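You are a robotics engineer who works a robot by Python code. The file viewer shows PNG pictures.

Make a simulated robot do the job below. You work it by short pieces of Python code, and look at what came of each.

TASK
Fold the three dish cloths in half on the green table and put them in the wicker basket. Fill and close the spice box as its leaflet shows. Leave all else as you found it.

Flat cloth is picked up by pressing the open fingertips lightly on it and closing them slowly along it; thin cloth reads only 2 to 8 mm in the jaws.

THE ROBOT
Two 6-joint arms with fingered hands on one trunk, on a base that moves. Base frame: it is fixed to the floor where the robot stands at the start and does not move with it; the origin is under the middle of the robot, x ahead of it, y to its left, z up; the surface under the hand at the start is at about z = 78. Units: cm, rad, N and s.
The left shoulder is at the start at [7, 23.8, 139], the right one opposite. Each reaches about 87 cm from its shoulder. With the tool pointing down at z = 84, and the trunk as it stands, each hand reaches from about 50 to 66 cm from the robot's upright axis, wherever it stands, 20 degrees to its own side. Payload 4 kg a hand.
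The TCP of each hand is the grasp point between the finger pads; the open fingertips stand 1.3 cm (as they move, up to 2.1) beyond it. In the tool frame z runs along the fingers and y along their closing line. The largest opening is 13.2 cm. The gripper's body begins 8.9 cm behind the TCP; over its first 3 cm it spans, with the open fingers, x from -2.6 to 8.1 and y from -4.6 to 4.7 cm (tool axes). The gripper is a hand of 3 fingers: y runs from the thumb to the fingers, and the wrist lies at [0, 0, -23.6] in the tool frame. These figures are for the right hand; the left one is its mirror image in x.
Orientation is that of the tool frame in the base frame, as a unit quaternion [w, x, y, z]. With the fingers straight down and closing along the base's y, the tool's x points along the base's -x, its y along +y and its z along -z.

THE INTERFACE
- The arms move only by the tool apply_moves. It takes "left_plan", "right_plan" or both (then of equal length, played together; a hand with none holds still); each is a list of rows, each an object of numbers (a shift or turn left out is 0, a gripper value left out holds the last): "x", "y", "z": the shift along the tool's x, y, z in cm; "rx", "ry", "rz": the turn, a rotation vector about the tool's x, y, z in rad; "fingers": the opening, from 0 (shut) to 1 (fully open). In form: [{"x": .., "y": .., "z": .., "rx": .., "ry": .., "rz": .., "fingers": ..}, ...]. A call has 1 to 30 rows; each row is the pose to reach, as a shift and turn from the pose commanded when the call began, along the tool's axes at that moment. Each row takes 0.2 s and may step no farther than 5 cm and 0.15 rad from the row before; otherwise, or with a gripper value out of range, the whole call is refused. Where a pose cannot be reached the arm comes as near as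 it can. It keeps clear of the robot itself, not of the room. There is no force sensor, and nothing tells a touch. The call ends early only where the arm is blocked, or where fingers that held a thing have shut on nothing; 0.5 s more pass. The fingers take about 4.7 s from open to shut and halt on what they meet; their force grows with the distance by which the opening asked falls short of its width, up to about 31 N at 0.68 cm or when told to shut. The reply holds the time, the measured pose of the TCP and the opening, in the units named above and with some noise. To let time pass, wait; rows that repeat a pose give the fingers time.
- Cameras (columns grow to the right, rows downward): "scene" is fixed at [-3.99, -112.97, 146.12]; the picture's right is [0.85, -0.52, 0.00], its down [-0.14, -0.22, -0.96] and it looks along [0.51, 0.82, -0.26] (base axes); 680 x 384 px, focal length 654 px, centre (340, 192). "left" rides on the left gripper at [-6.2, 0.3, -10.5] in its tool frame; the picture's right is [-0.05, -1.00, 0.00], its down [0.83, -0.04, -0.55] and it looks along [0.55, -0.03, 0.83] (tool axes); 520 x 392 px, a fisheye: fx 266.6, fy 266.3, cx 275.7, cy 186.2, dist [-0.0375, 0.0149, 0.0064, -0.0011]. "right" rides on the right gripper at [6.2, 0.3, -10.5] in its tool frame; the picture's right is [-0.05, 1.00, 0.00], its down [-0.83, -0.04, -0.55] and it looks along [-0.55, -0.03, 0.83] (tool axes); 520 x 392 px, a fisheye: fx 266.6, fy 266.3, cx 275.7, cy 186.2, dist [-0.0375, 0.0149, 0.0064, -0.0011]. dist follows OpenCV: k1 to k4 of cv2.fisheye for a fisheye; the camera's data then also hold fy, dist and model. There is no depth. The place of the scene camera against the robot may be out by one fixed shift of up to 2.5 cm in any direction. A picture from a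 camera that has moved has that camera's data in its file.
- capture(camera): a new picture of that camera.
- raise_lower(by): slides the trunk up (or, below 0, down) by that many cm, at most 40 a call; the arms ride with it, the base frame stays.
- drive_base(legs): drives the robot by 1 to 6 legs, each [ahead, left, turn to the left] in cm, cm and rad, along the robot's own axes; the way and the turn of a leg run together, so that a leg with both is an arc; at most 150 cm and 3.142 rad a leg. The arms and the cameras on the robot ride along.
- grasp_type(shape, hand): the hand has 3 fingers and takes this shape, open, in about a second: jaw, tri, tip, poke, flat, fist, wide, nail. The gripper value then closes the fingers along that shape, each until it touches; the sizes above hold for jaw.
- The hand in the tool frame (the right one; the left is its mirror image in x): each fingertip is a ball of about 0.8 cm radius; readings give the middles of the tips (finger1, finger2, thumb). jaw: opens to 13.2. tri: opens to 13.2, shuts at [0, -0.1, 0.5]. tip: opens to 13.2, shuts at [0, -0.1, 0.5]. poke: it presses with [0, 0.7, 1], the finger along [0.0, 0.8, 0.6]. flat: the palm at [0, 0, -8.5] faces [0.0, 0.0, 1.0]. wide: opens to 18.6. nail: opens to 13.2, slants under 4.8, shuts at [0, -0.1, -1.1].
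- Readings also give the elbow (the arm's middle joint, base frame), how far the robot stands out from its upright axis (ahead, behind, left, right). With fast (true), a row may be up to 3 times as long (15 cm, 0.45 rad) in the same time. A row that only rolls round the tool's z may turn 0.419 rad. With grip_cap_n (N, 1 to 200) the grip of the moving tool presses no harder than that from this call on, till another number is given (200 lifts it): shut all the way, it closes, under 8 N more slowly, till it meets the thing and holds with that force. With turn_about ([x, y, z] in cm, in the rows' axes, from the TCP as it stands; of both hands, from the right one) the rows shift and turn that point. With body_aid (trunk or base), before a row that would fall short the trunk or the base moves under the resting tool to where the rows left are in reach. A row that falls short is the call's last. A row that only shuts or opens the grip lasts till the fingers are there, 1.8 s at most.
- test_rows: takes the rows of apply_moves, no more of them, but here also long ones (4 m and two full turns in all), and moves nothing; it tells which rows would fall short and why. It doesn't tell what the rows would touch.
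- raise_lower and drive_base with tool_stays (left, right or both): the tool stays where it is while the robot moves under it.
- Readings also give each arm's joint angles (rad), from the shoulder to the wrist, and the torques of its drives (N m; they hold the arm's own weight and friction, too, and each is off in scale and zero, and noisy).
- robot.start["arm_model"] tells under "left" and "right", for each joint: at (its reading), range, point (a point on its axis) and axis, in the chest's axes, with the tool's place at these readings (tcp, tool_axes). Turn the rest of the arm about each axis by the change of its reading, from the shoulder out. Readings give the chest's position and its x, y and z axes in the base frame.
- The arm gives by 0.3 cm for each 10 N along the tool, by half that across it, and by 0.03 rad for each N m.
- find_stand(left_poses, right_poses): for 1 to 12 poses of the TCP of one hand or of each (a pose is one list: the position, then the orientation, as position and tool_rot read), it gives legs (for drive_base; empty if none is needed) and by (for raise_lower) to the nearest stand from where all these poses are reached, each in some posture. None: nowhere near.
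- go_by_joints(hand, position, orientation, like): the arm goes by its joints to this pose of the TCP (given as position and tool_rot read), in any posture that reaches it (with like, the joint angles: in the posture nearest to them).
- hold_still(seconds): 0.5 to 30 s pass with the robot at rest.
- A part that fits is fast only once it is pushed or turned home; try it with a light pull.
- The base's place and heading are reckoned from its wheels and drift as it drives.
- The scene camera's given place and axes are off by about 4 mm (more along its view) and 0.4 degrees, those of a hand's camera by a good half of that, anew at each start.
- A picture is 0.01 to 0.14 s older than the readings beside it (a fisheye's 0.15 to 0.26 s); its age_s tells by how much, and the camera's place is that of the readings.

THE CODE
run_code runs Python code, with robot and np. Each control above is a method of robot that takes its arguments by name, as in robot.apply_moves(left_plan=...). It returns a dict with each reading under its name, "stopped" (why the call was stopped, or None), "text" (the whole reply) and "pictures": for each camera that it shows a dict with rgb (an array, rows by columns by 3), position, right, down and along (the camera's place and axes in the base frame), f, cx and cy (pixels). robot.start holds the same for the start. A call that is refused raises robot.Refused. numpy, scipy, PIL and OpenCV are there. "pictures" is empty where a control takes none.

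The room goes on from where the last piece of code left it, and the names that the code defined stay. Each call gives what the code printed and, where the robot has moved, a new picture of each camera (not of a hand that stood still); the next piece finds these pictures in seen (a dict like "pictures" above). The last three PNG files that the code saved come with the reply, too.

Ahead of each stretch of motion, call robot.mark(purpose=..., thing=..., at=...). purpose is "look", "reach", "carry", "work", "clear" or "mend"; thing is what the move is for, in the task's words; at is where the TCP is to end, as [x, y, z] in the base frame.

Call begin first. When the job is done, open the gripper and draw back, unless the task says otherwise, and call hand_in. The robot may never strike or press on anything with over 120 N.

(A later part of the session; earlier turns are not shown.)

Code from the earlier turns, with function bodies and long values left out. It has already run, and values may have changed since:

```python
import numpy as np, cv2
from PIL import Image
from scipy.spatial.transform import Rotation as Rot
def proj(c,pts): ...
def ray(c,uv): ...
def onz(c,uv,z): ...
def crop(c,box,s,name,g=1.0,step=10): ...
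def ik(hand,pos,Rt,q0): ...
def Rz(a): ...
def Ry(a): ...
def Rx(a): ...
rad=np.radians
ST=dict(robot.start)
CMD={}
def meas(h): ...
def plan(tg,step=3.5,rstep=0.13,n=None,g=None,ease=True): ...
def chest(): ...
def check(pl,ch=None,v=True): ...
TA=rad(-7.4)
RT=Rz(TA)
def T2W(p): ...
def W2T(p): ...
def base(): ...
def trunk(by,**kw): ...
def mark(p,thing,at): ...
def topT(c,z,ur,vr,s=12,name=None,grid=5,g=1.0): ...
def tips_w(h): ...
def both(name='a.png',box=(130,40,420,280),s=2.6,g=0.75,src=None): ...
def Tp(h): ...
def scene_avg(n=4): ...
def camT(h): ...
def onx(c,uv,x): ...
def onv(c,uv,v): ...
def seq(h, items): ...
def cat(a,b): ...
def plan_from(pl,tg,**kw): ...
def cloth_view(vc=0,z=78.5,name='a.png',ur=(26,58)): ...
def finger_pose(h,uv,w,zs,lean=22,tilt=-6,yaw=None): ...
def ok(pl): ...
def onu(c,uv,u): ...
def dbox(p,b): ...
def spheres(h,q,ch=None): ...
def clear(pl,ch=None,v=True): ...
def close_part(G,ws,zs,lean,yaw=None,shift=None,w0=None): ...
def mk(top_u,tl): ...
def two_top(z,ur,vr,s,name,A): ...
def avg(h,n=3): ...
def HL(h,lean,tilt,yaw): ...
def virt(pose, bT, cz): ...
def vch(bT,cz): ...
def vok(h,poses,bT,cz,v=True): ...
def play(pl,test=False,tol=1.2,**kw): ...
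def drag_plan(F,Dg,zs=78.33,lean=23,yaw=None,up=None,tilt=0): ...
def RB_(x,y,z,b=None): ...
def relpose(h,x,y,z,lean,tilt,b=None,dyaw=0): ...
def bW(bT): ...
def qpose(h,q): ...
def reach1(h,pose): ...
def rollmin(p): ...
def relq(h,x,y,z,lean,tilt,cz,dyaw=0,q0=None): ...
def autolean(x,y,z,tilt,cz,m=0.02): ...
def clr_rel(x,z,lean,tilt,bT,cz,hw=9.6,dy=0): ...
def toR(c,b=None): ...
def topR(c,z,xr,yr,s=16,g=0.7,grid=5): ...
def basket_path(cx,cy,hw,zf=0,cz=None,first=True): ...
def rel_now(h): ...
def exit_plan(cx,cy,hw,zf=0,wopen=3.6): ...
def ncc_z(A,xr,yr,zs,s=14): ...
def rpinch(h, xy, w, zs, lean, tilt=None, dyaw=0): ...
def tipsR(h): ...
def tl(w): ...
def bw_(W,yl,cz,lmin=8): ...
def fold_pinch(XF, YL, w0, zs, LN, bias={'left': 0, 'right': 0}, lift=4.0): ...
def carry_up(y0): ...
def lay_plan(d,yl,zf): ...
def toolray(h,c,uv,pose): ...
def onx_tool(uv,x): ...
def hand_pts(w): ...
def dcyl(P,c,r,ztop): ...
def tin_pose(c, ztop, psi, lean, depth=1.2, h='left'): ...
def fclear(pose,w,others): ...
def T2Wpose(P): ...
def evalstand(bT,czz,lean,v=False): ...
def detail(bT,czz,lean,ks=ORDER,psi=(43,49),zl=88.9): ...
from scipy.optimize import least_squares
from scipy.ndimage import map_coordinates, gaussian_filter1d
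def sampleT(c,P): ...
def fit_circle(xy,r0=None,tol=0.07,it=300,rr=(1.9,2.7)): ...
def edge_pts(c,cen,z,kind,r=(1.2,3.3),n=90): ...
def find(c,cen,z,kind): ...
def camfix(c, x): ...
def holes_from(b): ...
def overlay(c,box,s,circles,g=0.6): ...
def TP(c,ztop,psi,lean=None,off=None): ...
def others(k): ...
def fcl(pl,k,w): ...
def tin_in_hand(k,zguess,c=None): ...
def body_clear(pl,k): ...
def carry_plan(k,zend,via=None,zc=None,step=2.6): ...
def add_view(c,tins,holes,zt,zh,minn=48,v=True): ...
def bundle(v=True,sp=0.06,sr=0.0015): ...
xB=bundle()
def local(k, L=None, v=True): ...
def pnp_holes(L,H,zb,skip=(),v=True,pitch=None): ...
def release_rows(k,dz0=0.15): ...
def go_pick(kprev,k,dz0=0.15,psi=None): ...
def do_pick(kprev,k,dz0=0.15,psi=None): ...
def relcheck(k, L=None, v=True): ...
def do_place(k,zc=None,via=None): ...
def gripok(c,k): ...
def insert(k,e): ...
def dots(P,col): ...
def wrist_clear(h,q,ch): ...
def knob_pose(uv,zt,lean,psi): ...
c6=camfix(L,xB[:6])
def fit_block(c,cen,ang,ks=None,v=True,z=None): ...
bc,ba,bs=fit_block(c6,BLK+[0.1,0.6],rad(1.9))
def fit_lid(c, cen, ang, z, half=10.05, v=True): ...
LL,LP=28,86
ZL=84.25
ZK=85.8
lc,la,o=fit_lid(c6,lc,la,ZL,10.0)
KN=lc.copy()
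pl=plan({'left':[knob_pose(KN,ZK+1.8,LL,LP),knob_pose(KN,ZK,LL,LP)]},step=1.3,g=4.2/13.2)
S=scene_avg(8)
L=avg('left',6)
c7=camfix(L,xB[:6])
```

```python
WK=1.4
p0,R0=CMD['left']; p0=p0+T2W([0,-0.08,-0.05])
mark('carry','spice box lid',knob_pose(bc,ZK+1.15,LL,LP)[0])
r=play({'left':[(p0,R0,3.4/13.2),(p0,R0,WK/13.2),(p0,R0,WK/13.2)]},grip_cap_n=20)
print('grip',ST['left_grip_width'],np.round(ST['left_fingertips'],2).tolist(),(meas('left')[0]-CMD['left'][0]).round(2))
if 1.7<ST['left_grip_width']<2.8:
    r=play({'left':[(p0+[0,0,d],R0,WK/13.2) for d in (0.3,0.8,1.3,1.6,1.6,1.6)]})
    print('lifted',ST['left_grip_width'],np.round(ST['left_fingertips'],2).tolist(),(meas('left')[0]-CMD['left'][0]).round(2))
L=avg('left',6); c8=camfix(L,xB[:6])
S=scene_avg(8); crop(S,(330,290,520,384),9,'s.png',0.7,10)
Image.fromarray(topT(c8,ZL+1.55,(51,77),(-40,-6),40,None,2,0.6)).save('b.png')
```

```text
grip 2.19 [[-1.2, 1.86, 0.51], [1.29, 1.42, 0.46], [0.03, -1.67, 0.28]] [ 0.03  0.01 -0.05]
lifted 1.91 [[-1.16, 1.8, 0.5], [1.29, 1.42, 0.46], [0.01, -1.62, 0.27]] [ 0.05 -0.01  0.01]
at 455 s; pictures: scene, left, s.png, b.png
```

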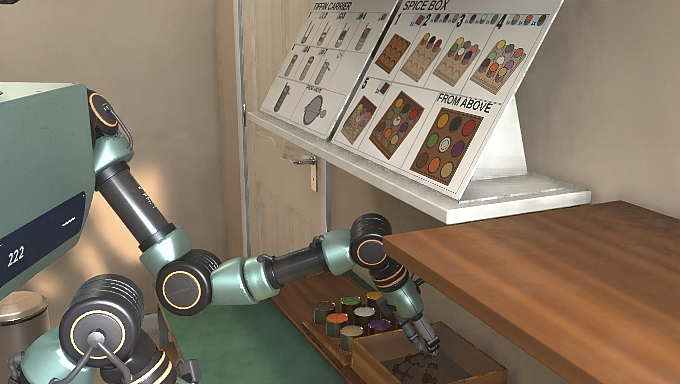

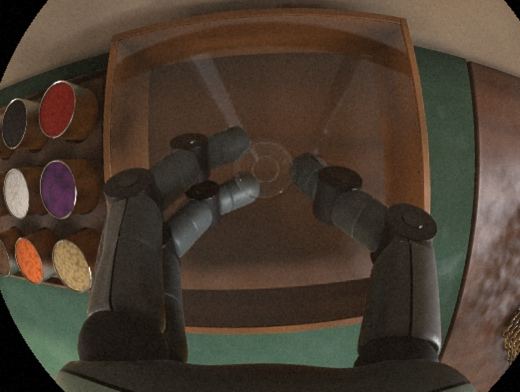

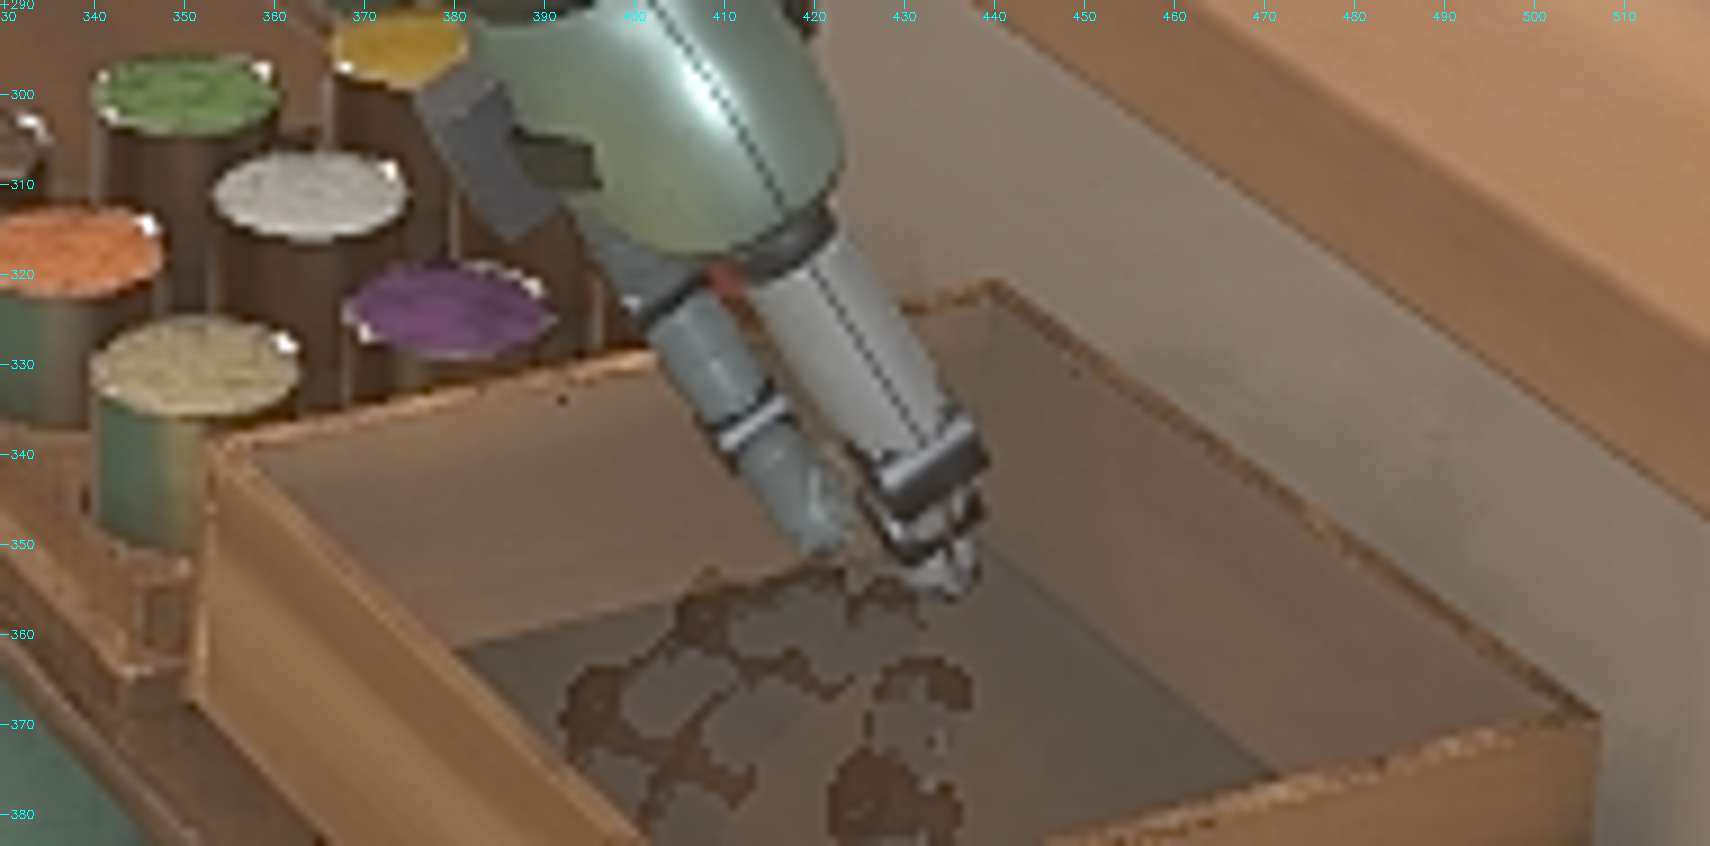

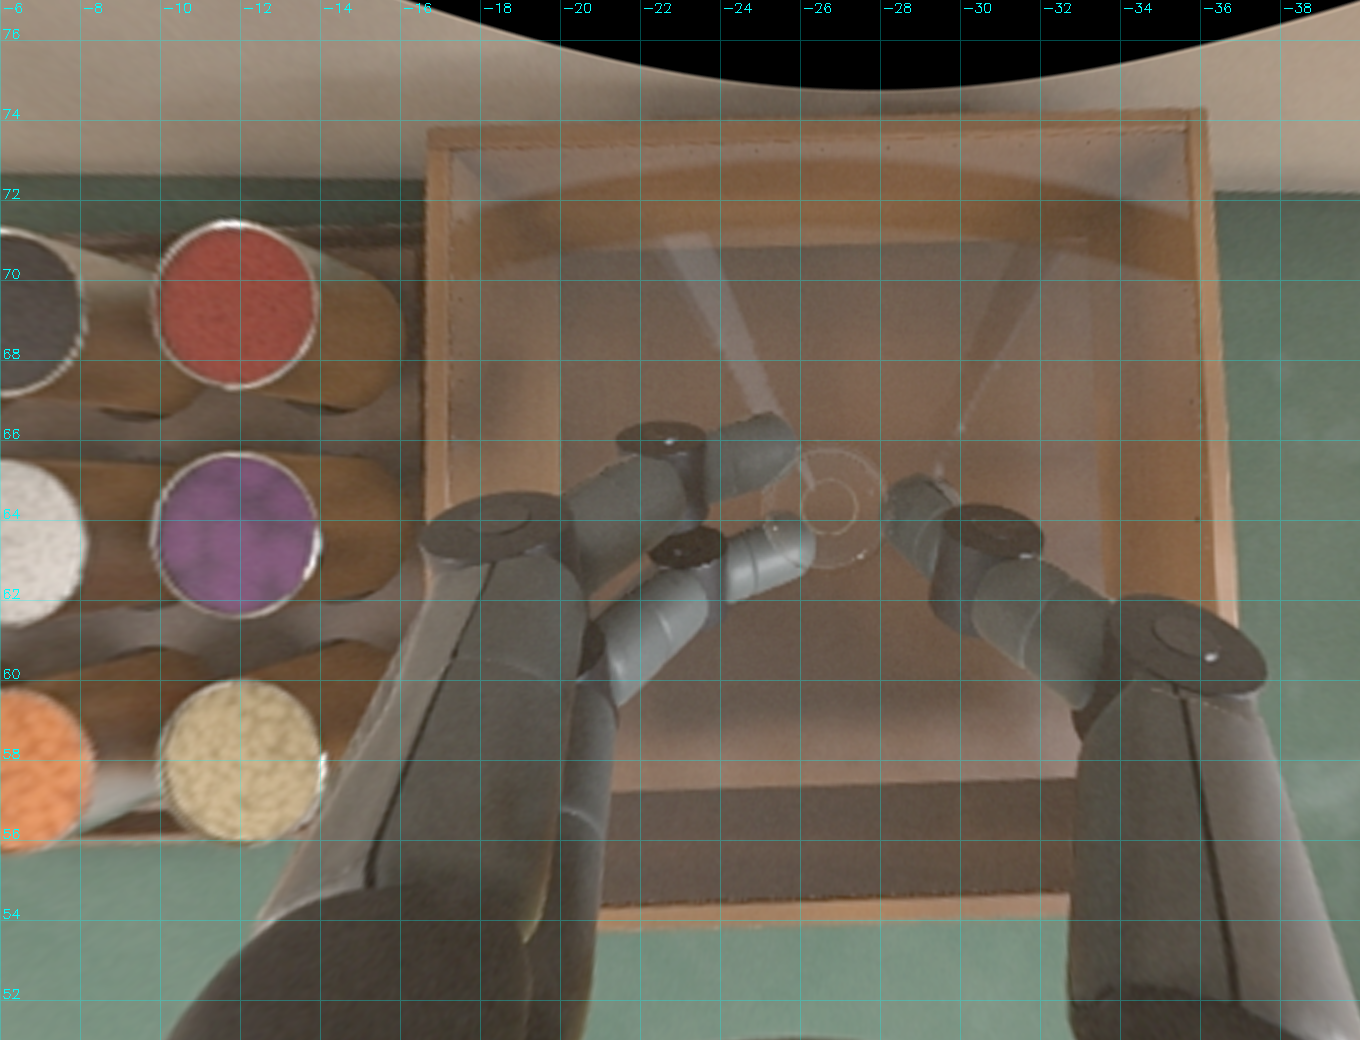

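```python
MASK=np.zeros((392,520),np.uint8)
for poly in ([(145,130),(215,120),(255,118),(266,190),(238,218),(194,258),(194,392),(66,392),(82,168)],[(285,146),(345,146),(390,165),(458,205),(456,392),(352,392),(362,255),(305,222)],[(0,356),(520,356),(520,392),(0,392)]):
    cv2.fillPoly(MASK,[np.array(poly)],1)
LA,LW,LH=9.95,0.55,5.55
def lid_frame(x): return x[:3],Rz(x[5])@Ry(x[4])@Rx(x[3])     # T frame: centre of the top, roll, pitch, yaw
def lid_edges(sh):
    a,w,H=sh; E=[]
    for n in ((1,0),(-1,0),(0,1),(0,-1)):
        n=np.array([*n,0.]); t=np.array([-n[1],n[0],0])
        E.append((n*a,t,n,a-0.6)); E.append((n*(a-w)+[0,0,-H],t,n,a-w-0.8))
    return E
def lid_obs(c,x,sh,win):
    p,R_=lid_frame(x); obs=[]; im=c['rgb'].astype(float)
    for ei,(o,t,n,hl) in enumerate(lid_edges(sh)):
        ts=np.linspace(-hl,hl,45); P=p+(o+ts[:,None]*t)@R_.T
        uv=proj(c,P@RT.T); d=proj(c,(P+0.1*(R_@t))@RT.T)-uv; d/=np.linalg.norm(d,axis=1,keepdims=True); nn=np.c_[-d[:,1],d[:,0]]
        out=proj(c,(P+0.1*(R_@n))@RT.T)-uv; nn*=np.sign((nn*out).sum(1))[:,None]
        rs=np.arange(-win,win+.01,0.25); pts=[]
        for i in range(len(ts)):
            q=uv[i]+rs[:,None]*nn[i]
            if q.min()<3 or q[:,0].max()>516 or q[:,1].max()>388 or MASK[q[:,1].astype(int),q[:,0].astype(int)].any(): continue
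            col=np.mean([np.stack([map_coordinates(im[...,k],[(q+s_*d[i])[:,1],(q+s_*d[i])[:,0]],order=1) for k in range(3)],-1) for s_ in (-2,-1,0,1,2)],0)
            g=np.linalg.norm(gaussian_filter1d(np.log(col+8),3,axis=0,order=1),axis=1)
            if ei%2==0: g=g*np.where(rs<-3.2,0.3,1)
            j=int(g.argmax())
            if 1<j<len(rs)-2 and g[j]>0.006: pts.append((ts[i],rs[j],*q[j]))
        if len(pts)>=6:
            pts=np.array(pts); best=None; rng=np.random.default_rng(1)
            for _ in range(120):
                i=rng.choice(len(pts),2,replace=False); pf=np.polyfit(pts[i,0],pts[i,1],1); m=np.abs(np.polyval(pf,pts[:,0])-pts[:,1])<0.6
                if abs(pf[0])<0.5 and (best is None or m.sum()>best.sum()): best=m
            if best is not None and best.sum()>=6: obs.append((ei,pts[best,2:]))
    return obs
def lid_res(c,x,sh,obs):
    p,R_=lid_frame(x); E=lid_edges(sh); cp=W2T(c['position']); out=[]
    for ei,px in obs:
        o,t,n,hl=E[ei]; N=np.cross(p+R_@o-cp,R_@t); N/=np.linalg.norm(N); out+=list(W2T(ray(c,px))@N*266)
    return np.array(out)
def lid_pose(c,x0,sh,free_shape=False,v=True,wins=(7,4,2.5),fix=None):
    x=np.array(x0,float); sh=np.array(sh,float)
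    for win in wins:
        obs=lid_obs(c,x,sh,win)
        if free_shape:
            s=least_squares(lambda y:np.r_[lid_res(c,y[:6],[sh[0],y[6],y[7]],obs),(y[6]-0.55)/0.02],np.r_[x,sh[1:]],loss='soft_l1',f_scale=0.5); x=s.x[:6]; sh=np.r_[sh[0],s.x[6:]]
        else:
            s=least_squares(lambda y:lid_res(c,y,sh,obs),x,loss='soft_l1',f_scale=0.5); x=s.x
    if v: print('lid top',x[:3].round(2),'roll,pitch,yaw',np.degrees(x[3:]).round(2),'shape',sh.round(2),'edges',[(e,len(p_)) for e,p_ in obs],'rms',np.sqrt(np.mean(s.fun**2)).round(2))
    return x,sh
def draw_lid(c,x,sh,name='tmp.png',box=(60,0,480,370),s=3.4,extra=None):
    im=crop(c,box,s,'tmp.png',0.6,0).copy(); p,R_=lid_frame(x)
    for ei,(o,t,n,hl) in enumerate(lid_edges(sh)):
        for q in proj(c,(p+(o+np.linspace(-hl,hl,40)[:,None]*t)@R_.T)@RT.T): cv2.circle(im,(int((q[0]-box[0]+.5)*s),int((q[1]-box[1]+.5)*s)),1,(0,255,0) if ei%2==0 else (0,200,255),-1)
    if extra is not None:
        for q in proj(c,extra@RT.T): cv2.circle(im,(int((q[0]-box[0]+.5)*s),int((q[1]-box[1]+.5)*s)),1,(255,0,0),-1)
    Image.fromarray(im).save(name)
x6,sh6=lid_pose(c6,[*lc,ZL,0,0,la],[LA,LW,LH],True)
x7,sh7=lid_pose(c7,[64.45,-27,ZL-0.45,0,0,la],[LA,LW,LH],True)
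SH=(sh6+sh7)/2
x8,_=lid_pose(c8,[64.3,-26.7,ZL+1.4,0,rad(3),rad(1.7)],SH)
draw_lid(c8,x8,SH)
```

```text
lid top [ 64.34 -26.92  84.35] roll,pitch,yaw [ 0.25 -0.77  2.38] shape [9.95 0.55 5.86] edges [(0, 45), (1, 45), (2, 30), (3, 12), (4, 16), (5, 12), (6, 26), (7, 23)] rms 0.29
lid top [ 64.38 -27.07  83.8 ] roll,pitch,yaw [ 0.52 -0.28  2.43] shape [9.95 0.55 5.81] edges [(0, 45), (1, 44), (2, 26), (3, 16), (4, 18), (5, 13), (6, 27), (7, 23)] rms 0.27
lid top [ 64.3  -26.74  85.99] roll,pitch,yaw [0.32 2.4  1.7 ] shape [9.95 0.55 5.83] edges [(0, 44), (1, 39), (2, 25), (3, 35), (4, 19), (5, 12), (6, 26), (7, 22)] rms 0.31
at 455 s; pictures: tmp.png
```

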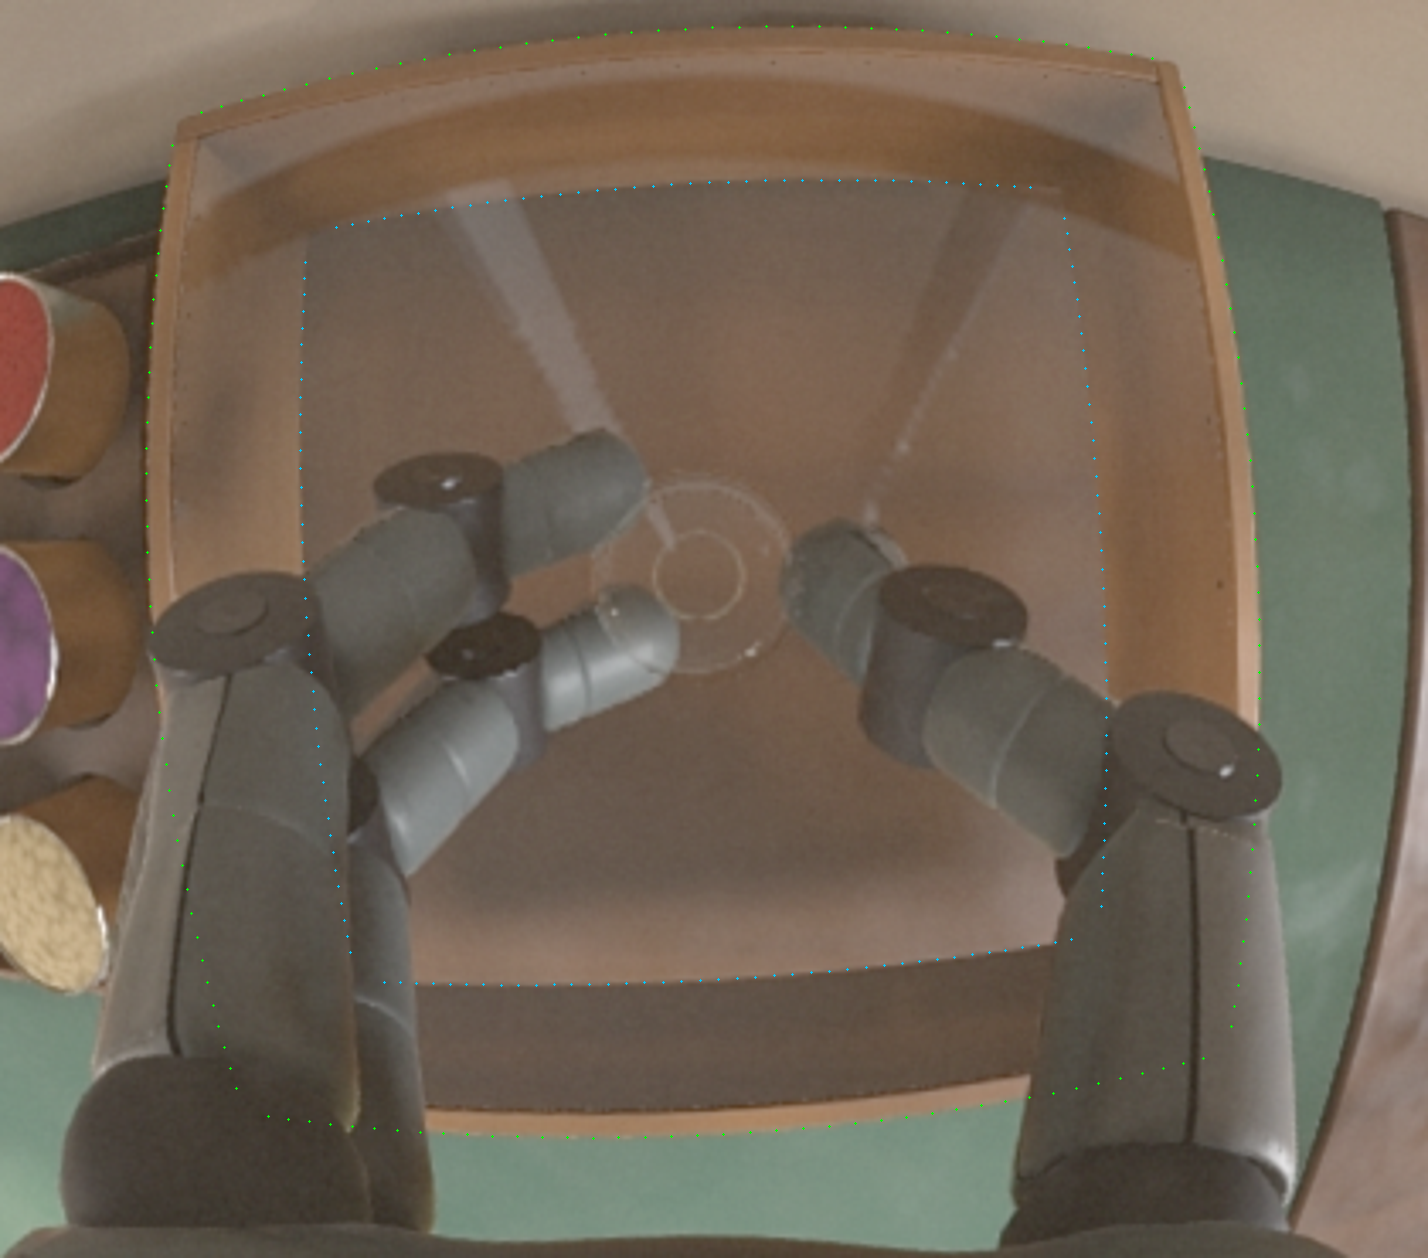

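```python
BIAS=np.array([rad(0.35),rad(-0.5)])
def lid_in_tool(x):
    p,R_=lid_frame(x); pt,Rt=meas('left'); return Rt.T@(T2W(p)-pt),Rt.T@Rz(TA)@R_
def tool_for(uv,z,yaw,LT):
    Rl=Rz(TA)@Rz(yaw)@Ry(BIAS[1])@Rx(BIAS[0]); Rt=Rl@LT[1].T
    return T2W([uv[0],uv[1],z])-Rt@LT[0],Rt
def lid_pred(LT):
    pt,Rt=meas('left'); p=W2T(pt+Rt@LT[0]); e=Rot.from_matrix(Rz(-TA)@Rt@LT[1]).as_euler('ZYX'); return np.r_[p,e[2],e[1],e[0]]
LT=lid_in_tool(x8); YAW=rad(2.35); ZUP=90.75
st=np.array([63.3,-26.7])
pl=plan({'left':[tool_for([64.0,-26.72],88,YAW,LT),tool_for(st,ZUP,YAW,LT)]},step=1.1,g=WK/13.2)
pl['left']+=[pl['left'][-1]]
good=ok(pl); qs=check(pl); wc=min(wrist_clear('left',q,chest()) for q in qs['left']); print('shelf',wc)
pt=tool_for(bc,ZUP,YAW,LT); q,e1,e2=ik('left',chest()[1].T@(pt[0]-chest()[0]),chest()[1].T@pt[1],qs['left'][-1]); print('shelf over the box',wrist_clear('left',q,chest()),W2T(pt[0]))
if good and wc>0.9:
    r=play(pl); print(ST['left_grip_width'],np.round(ST['left_fingertips'],2).tolist(),(meas('left')[0]-CMD['left'][0]).round(2))
    L=avg('left',6); c9=camfix(L,xB[:6]); print('expected',lid_pred(LT)[:3].round(2),np.degrees(lid_pred(LT)[3:]).round(2))
    x9,_=lid_pose(c9,lid_pred(LT),SH); draw_lid(c9,x9,SH)
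    bc9,ba9,bs9=fit_block(c9,bc,ba)
    S=scene_avg(8); crop(S,(300,190,520,384),7,'s.png',0.7,10)
```

```text
left 7 worst [0.005 0.   ] min [ 0.52 -0.16  0.    1.42 -0.39 -1.58  1.96] max [ 0.53 -0.12  0.    1.54 -0.33 -1.5   2.  ]
shelf 1.4960835211740304
shelf over the box 1.2015174325995064 [63.17503201 -4.42155231 92.49670601]
1.86 [[-1.16, 1.8, 0.5], [1.29, 1.42, 0.46], [0.01, -1.62, 0.27]] [-0.01 -0.    0.04]
expected [ 63.29 -26.71  90.79] [ 0.14 -0.44  2.36]
lid top [ 63.32 -26.69  90.77] roll,pitch,yaw [ 0.81 -0.32  2.75] shape [9.95 0.55 5.83] edges [(0, 43), (1, 45), (2, 24), (3, 35), (4, 16), (5, 12), (6, 26), (7, 21)] rms 0.33
7 tins: block centre 63.21 -3.77 angle 2.17 scale 1.02 r [2.2  2.19 2.18 2.17 2.3  2.19 2.21] res [0.03 0.05 0.04 0.04 0.02 0.05 0.06]
at 456 s; pictures: scene, left, tmp.png, s.png
```

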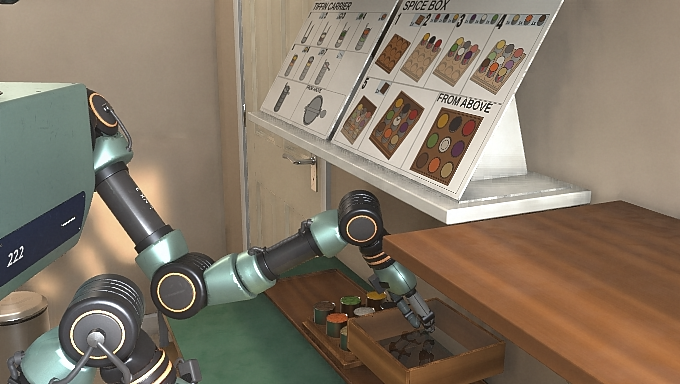

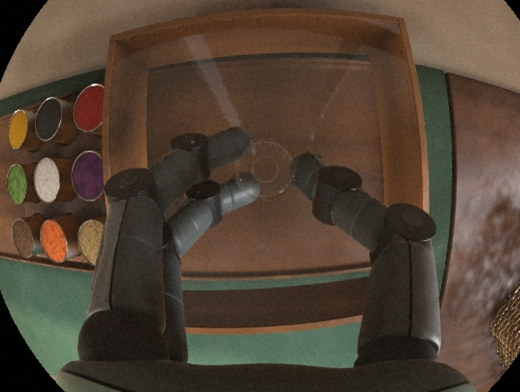

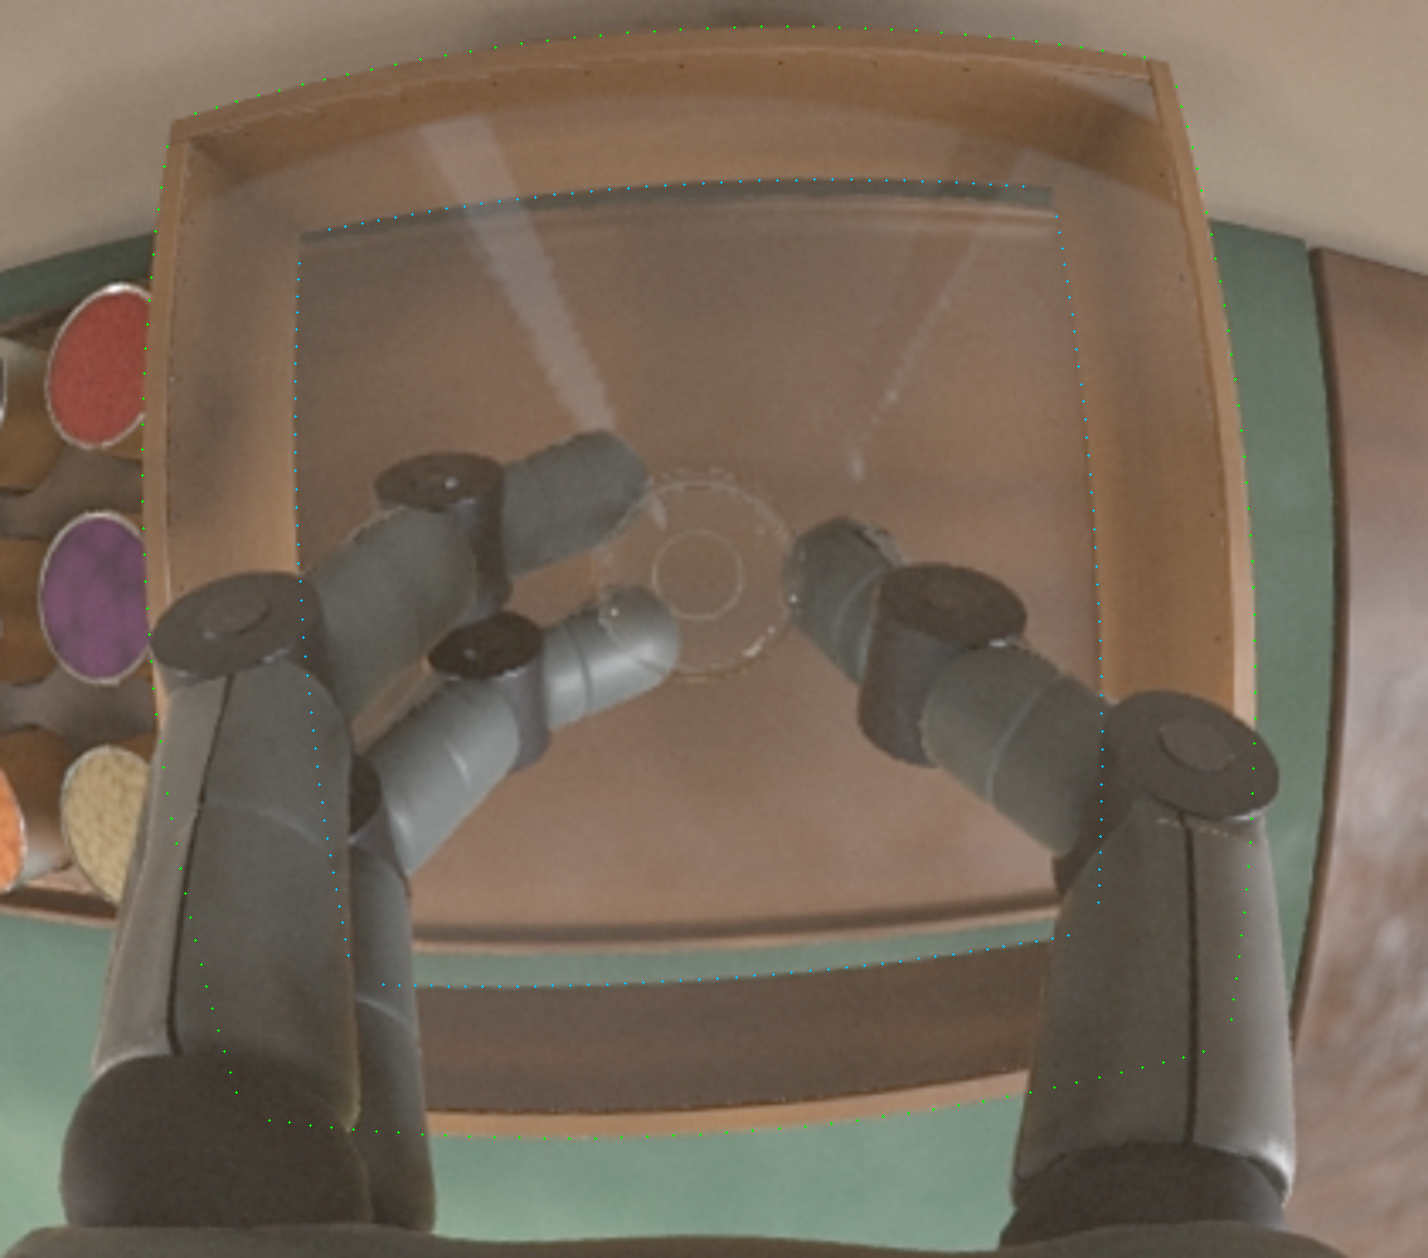

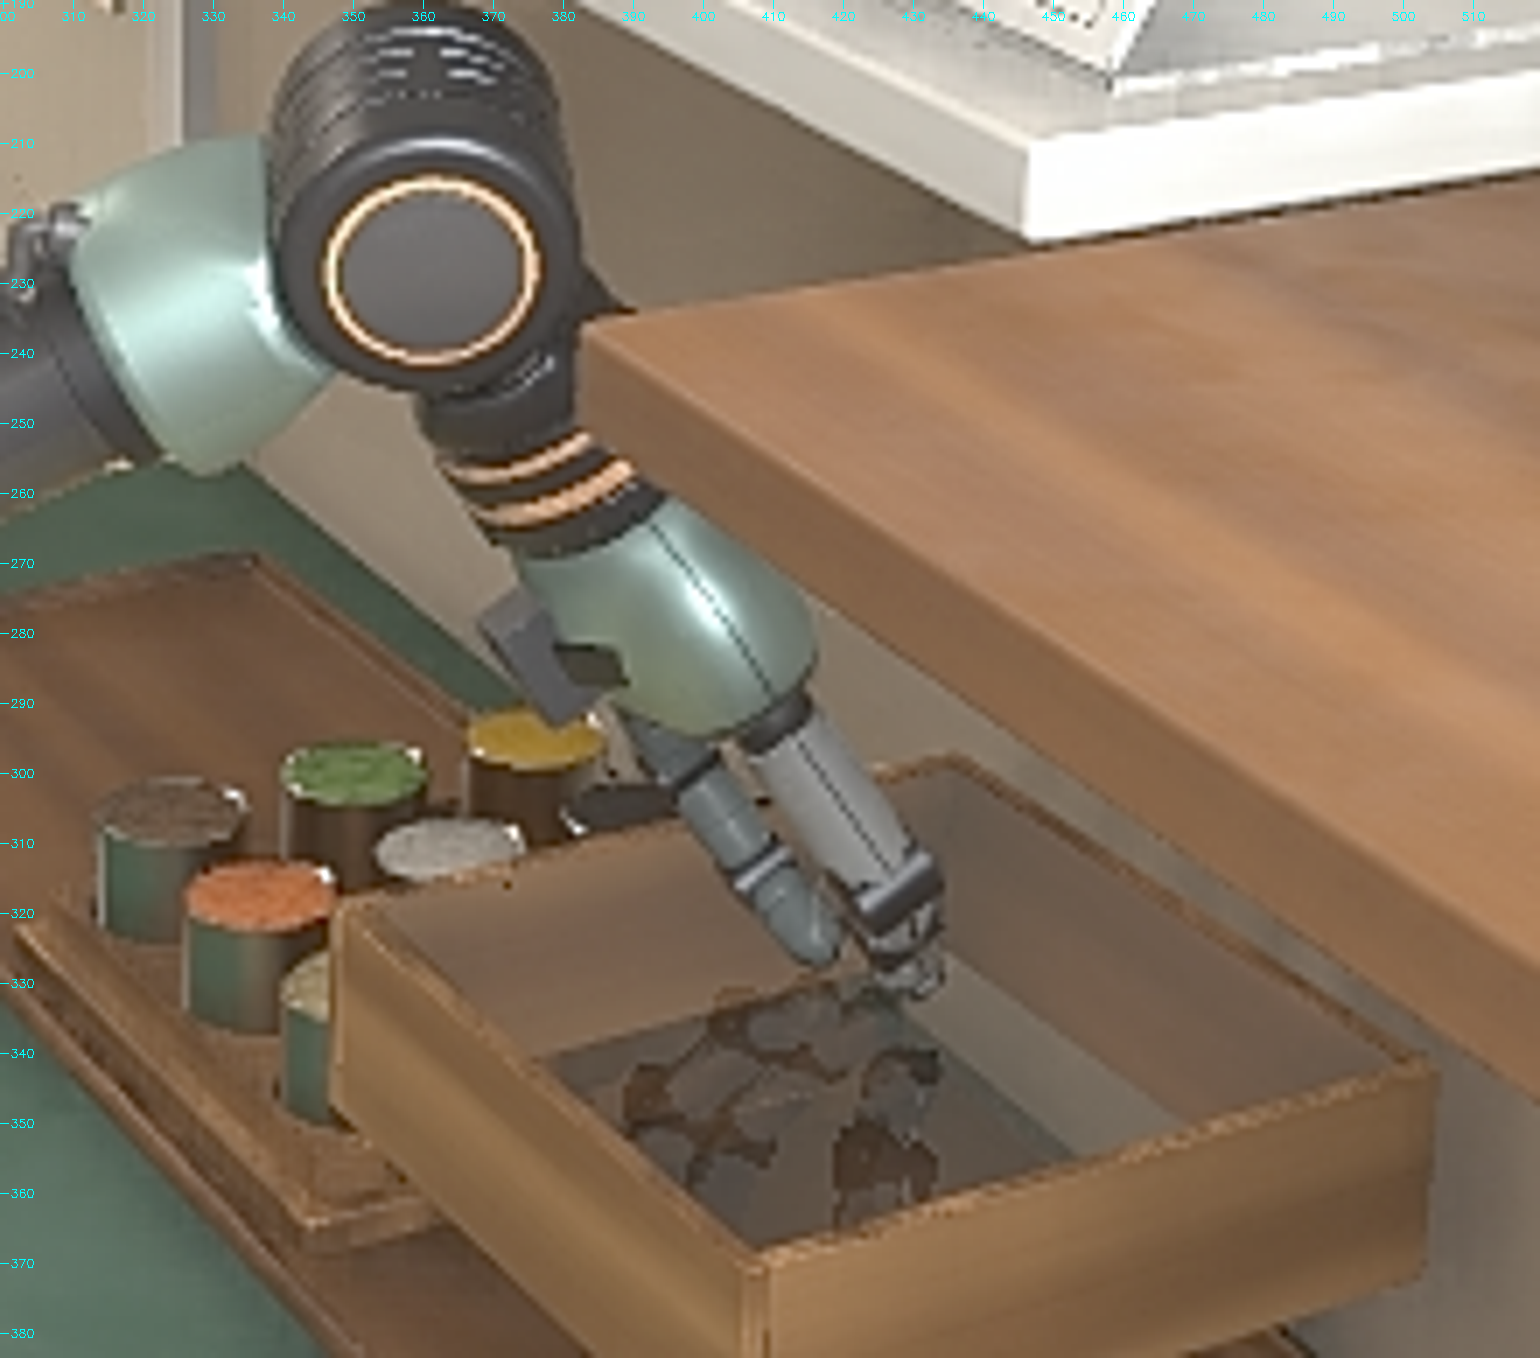

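```python
for uv0,uv1 in (((352.6,350.3),(348.3,318.7)),((440.3,327.3),(435.6,297.3)),((508.3,375.2),(505,341.3))):
    P0=W2T(onz(S,uv0,ZL))+[-1.05,0.2,0]
    zs_=np.arange(88,93,0.02); rows=np.array([proj(S,T2W([P0[0],P0[1],z])) for z in zs_]); i=np.argmin(abs(rows[:,1]-uv1[1])); print(round(zs_[i]-ZL,2),rows[i].round(1),uv1)
LT=lid_in_tool(x9)
pl=plan({'left':[tool_for([62.6,-20],ZUP,YAW,LT),tool_for([62.7,-11],ZUP,YAW,LT),tool_for(bc,ZUP,YAW,LT)]},step=2.2,g=WK/13.2)
pl['left']+=[pl['left'][-1]]*2
good=ok(pl); qs=check(pl); wc=min(wrist_clear('left',q,chest()) for q in qs['left']); print('shelf',wc)
```

```text
6.51 [347.2 318.7] (348.3, 318.7)
6.55 [436.6 297.3] (435.6, 297.3)
6.59 [505.3 341.3] (505, 341.3)
left 15 worst [0. 0.] min [ 0.17 -0.14  0.    1.58 -0.37 -1.68  1.94] max [ 0.51  0.64  0.    1.93  0.38 -1.57  2.17]
shelf 1.2302431445399273
at 456 s; pictures: scene
```

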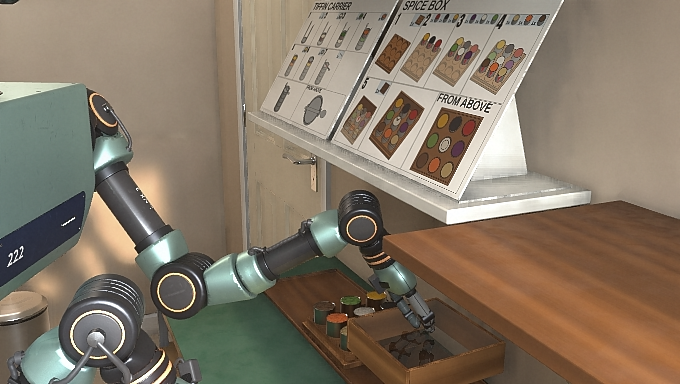

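```python
mark('carry','spice box lid',tool_for(bc,85.5,YAW,LT)[0])
r=play(pl); print(ST['left_grip_width'],np.round(ST['left_fingertips'],2).tolist(),(meas('left')[0]-CMD['left'][0]).round(2))
L=avg('left',8); c10=camfix(L,xB[:6]); print('expected',lid_pred(LT)[:3].round(2),np.degrees(lid_pred(LT)[3:]).round(2))
x10,_=lid_pose(c10,lid_pred(LT),SH); draw_lid(c10,x10,SH)
bc10,ba10,bs10=fit_block(c10,bc,ba)
S=scene_avg(8); crop(S,(280,170,480,384),7,'s.png',0.7,10)
```

```text
1.86 [[-1.16, 1.8, 0.5], [1.24, 1.31, 0.41], [0.01, -1.62, 0.27]] [ 0.04  0.06 -0.03]
expected [63.34 -3.99 90.72] [ 0.49 -0.57  2.18]
lid top [63.34 -3.99 90.75] roll,pitch,yaw [ 0.69 -0.16  2.19] shape [9.95 0.55 5.83] edges [(0, 44), (1, 45), (2, 24), (3, 35), (4, 17), (5, 7), (6, 25), (7, 22)] rms 0.3
6 tins: block centre 63.29 -4.37 angle 1.72 scale 1.007 r [2.2  2.15 2.27 2.17 2.36 2.16] res [0.01 0.07 0.09 0.07 0.06 0.07]
at 460 s; pictures: scene, left, tmp.png, s.png
```

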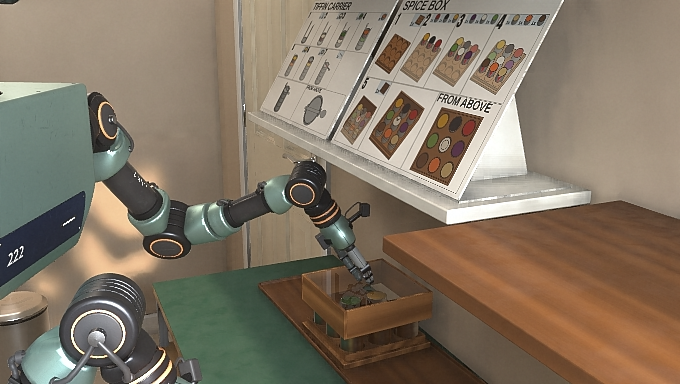

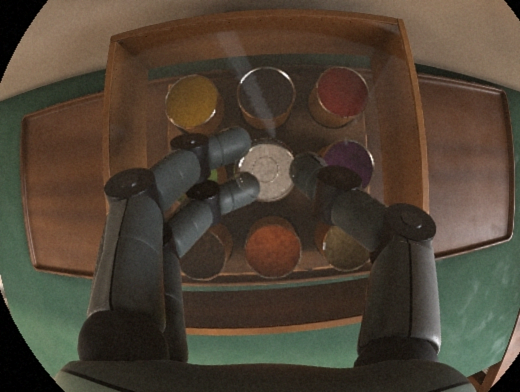

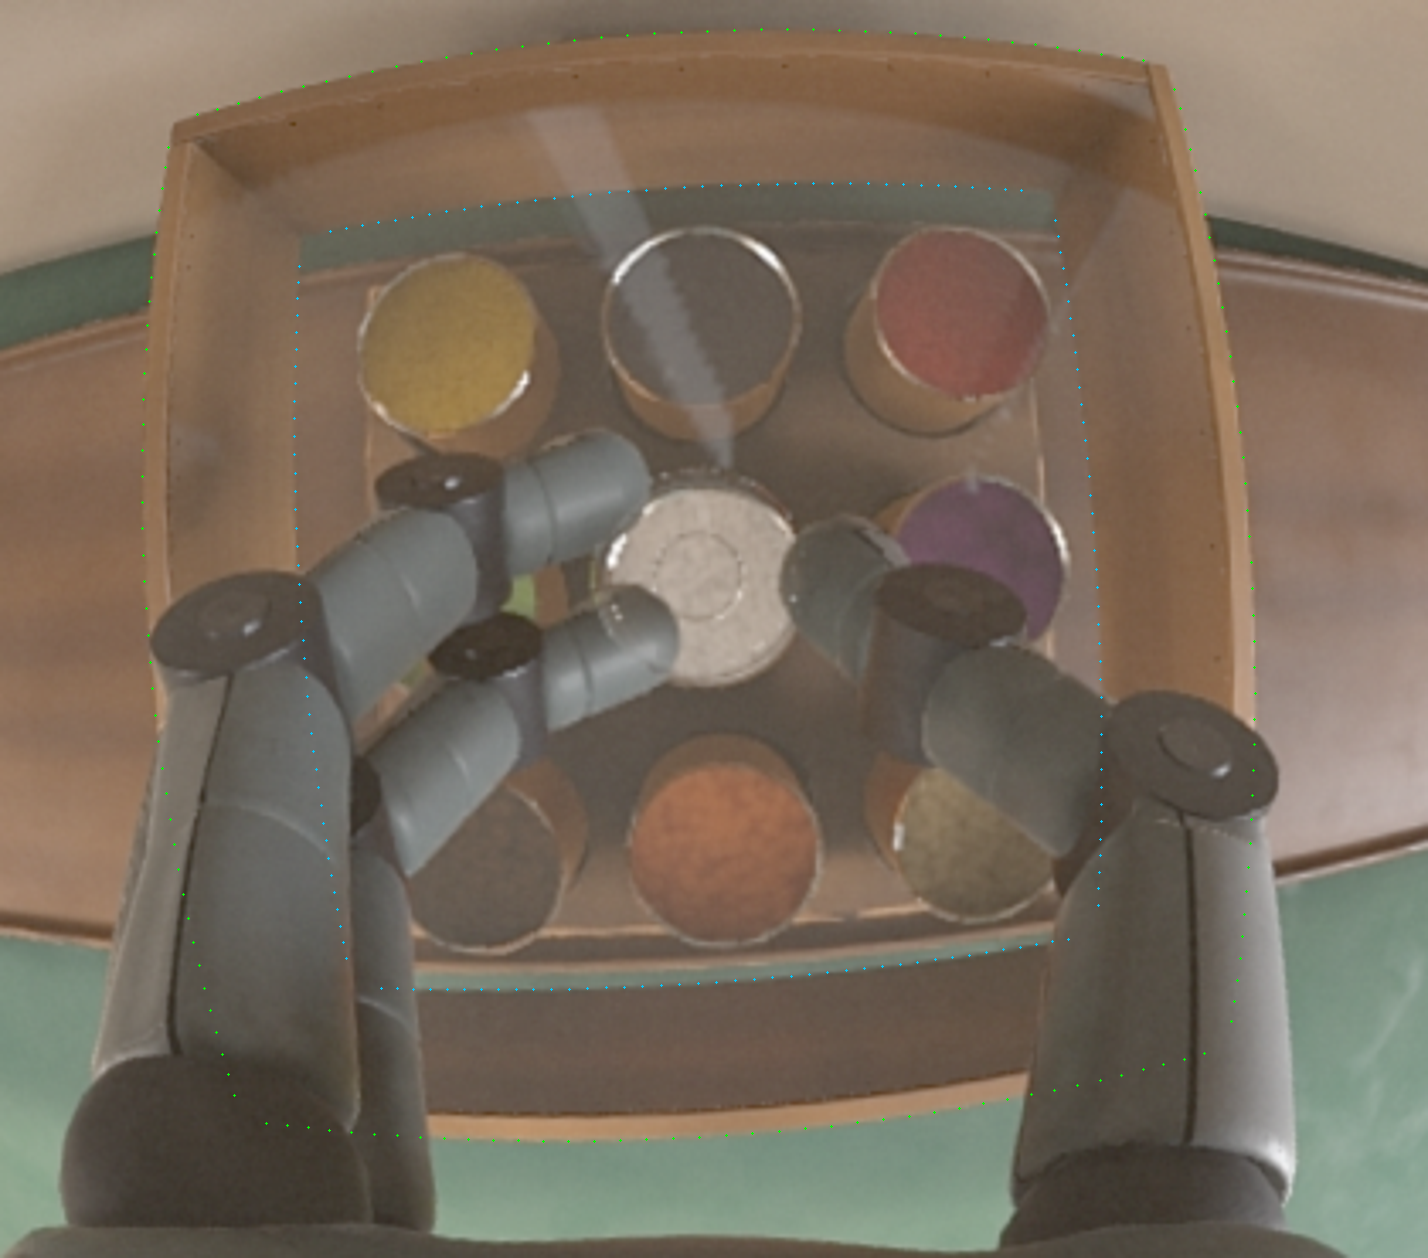

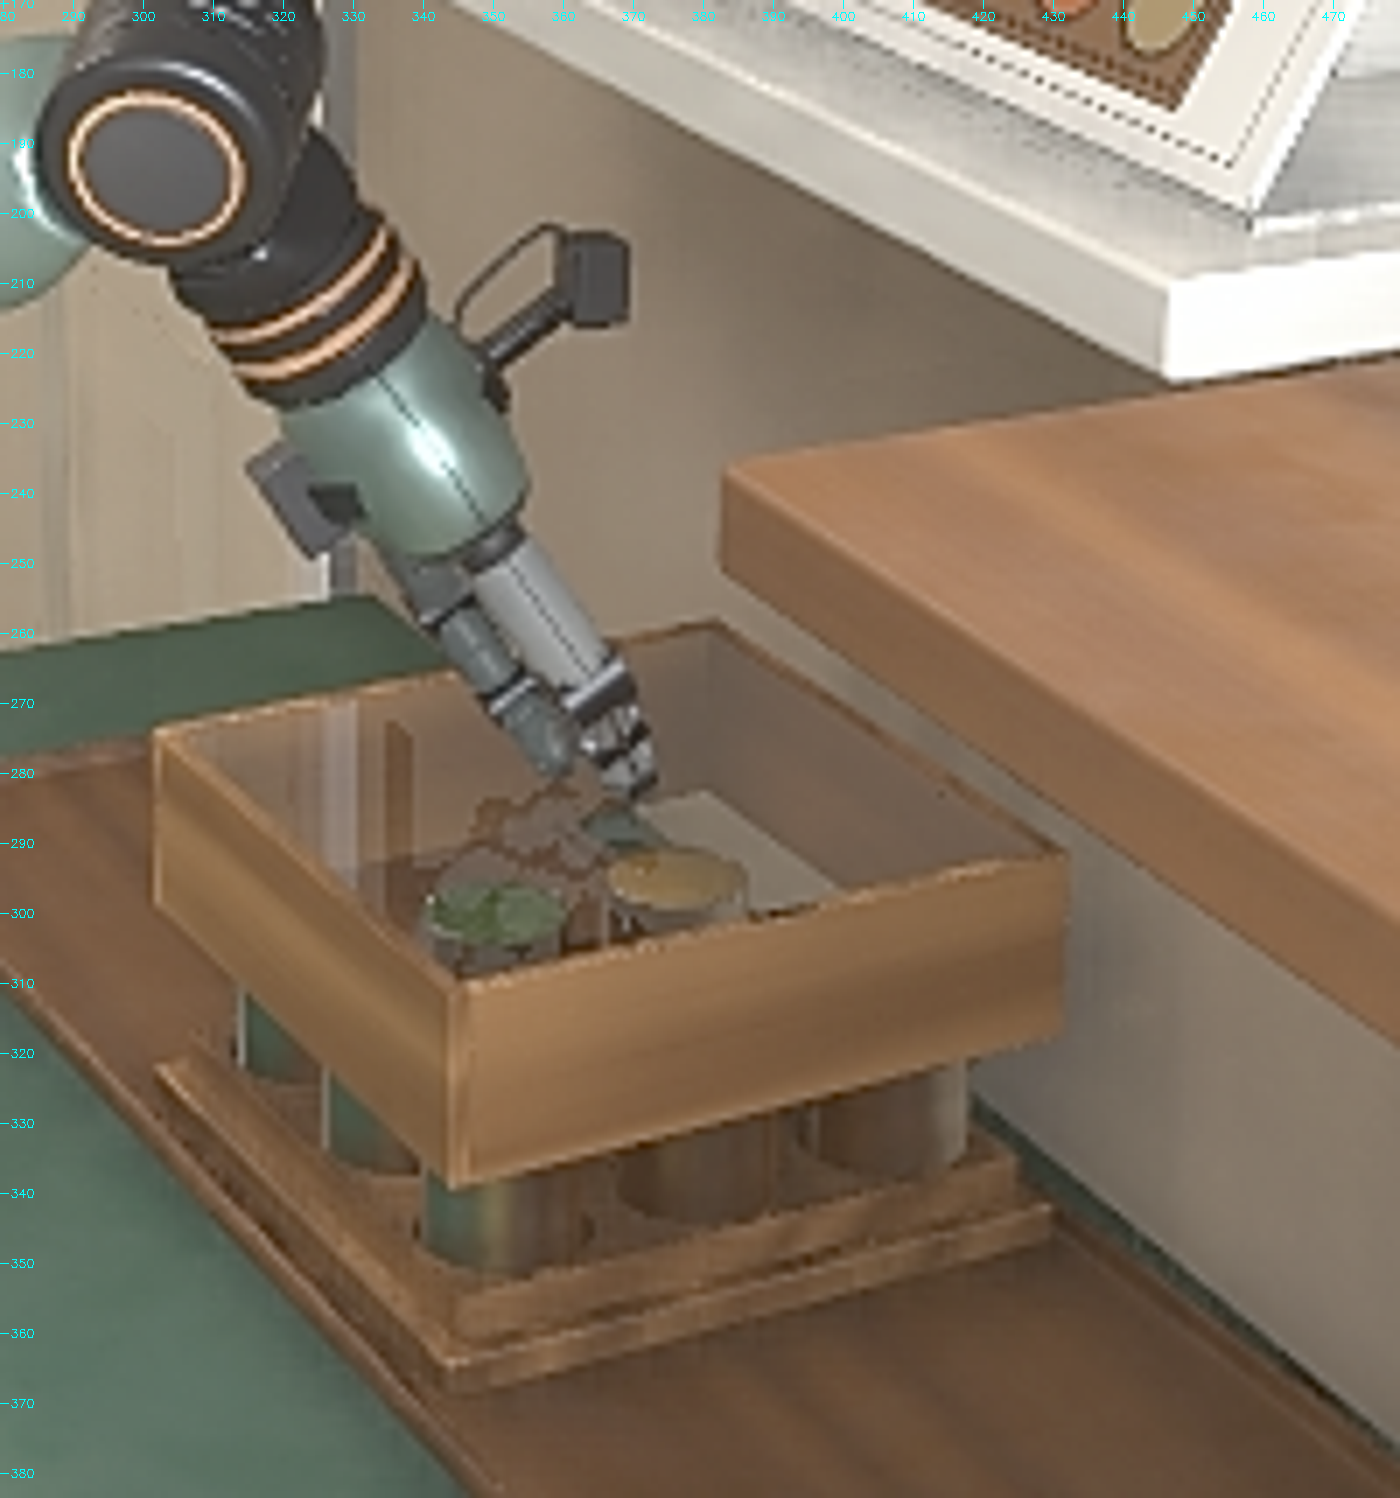

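```python
LT=lid_in_tool(x10); YAW=rad(1.95); bc=bc10.copy()
pl={'left':[(*tool_for(bc,z,YAW,LT),WK/13.2) for z in (90.6,90.0,89.1,88.2,87.6,87.45,87.45,87.45)]}
r=play(pl); print(ST['left_grip_width'],(meas('left')[0]-CMD['left'][0]).round(2))
L=avg('left',10); c11=camfix(L,xB[:6]); print('expected',lid_pred(LT)[:3].round(2),np.degrees(lid_pred(LT)[3:]).round(2))
x11,_=lid_pose(c11,lid_pred(LT),SH)
bc11,ba11,bs11=fit_block(c11,bc,YAW)
Image.fromarray(topT(c11,81.3,(52,75),(-16,8),50,None,1,0.55)).save('b.png')
S=scene_avg(8); crop(S,(290,260,450,384),9,'s.png',0.7,10)
```

```text
1.86 [0.03 0.08 0.03]
expected [63.31 -4.28 87.48] [ 0.43 -0.52  2.24]
lid top [63.29 -4.33 87.42] roll,pitch,yaw [ 1.11 -0.53  2.65] shape [9.95 0.55 5.83] edges [(0, 43), (1, 24), (2, 24), (3, 19), (4, 18), (5, 8), (6, 26), (7, 12)] rms 0.65
5 tins: block centre 63.29 -4.34 angle 1.84 scale 1.003 r [2.18 2.17 2.36 2.15 2.18] res [0.04 0.03 0.06 0.05 0.04]
at 462 s; pictures: scene, left, b.png, s.png
```

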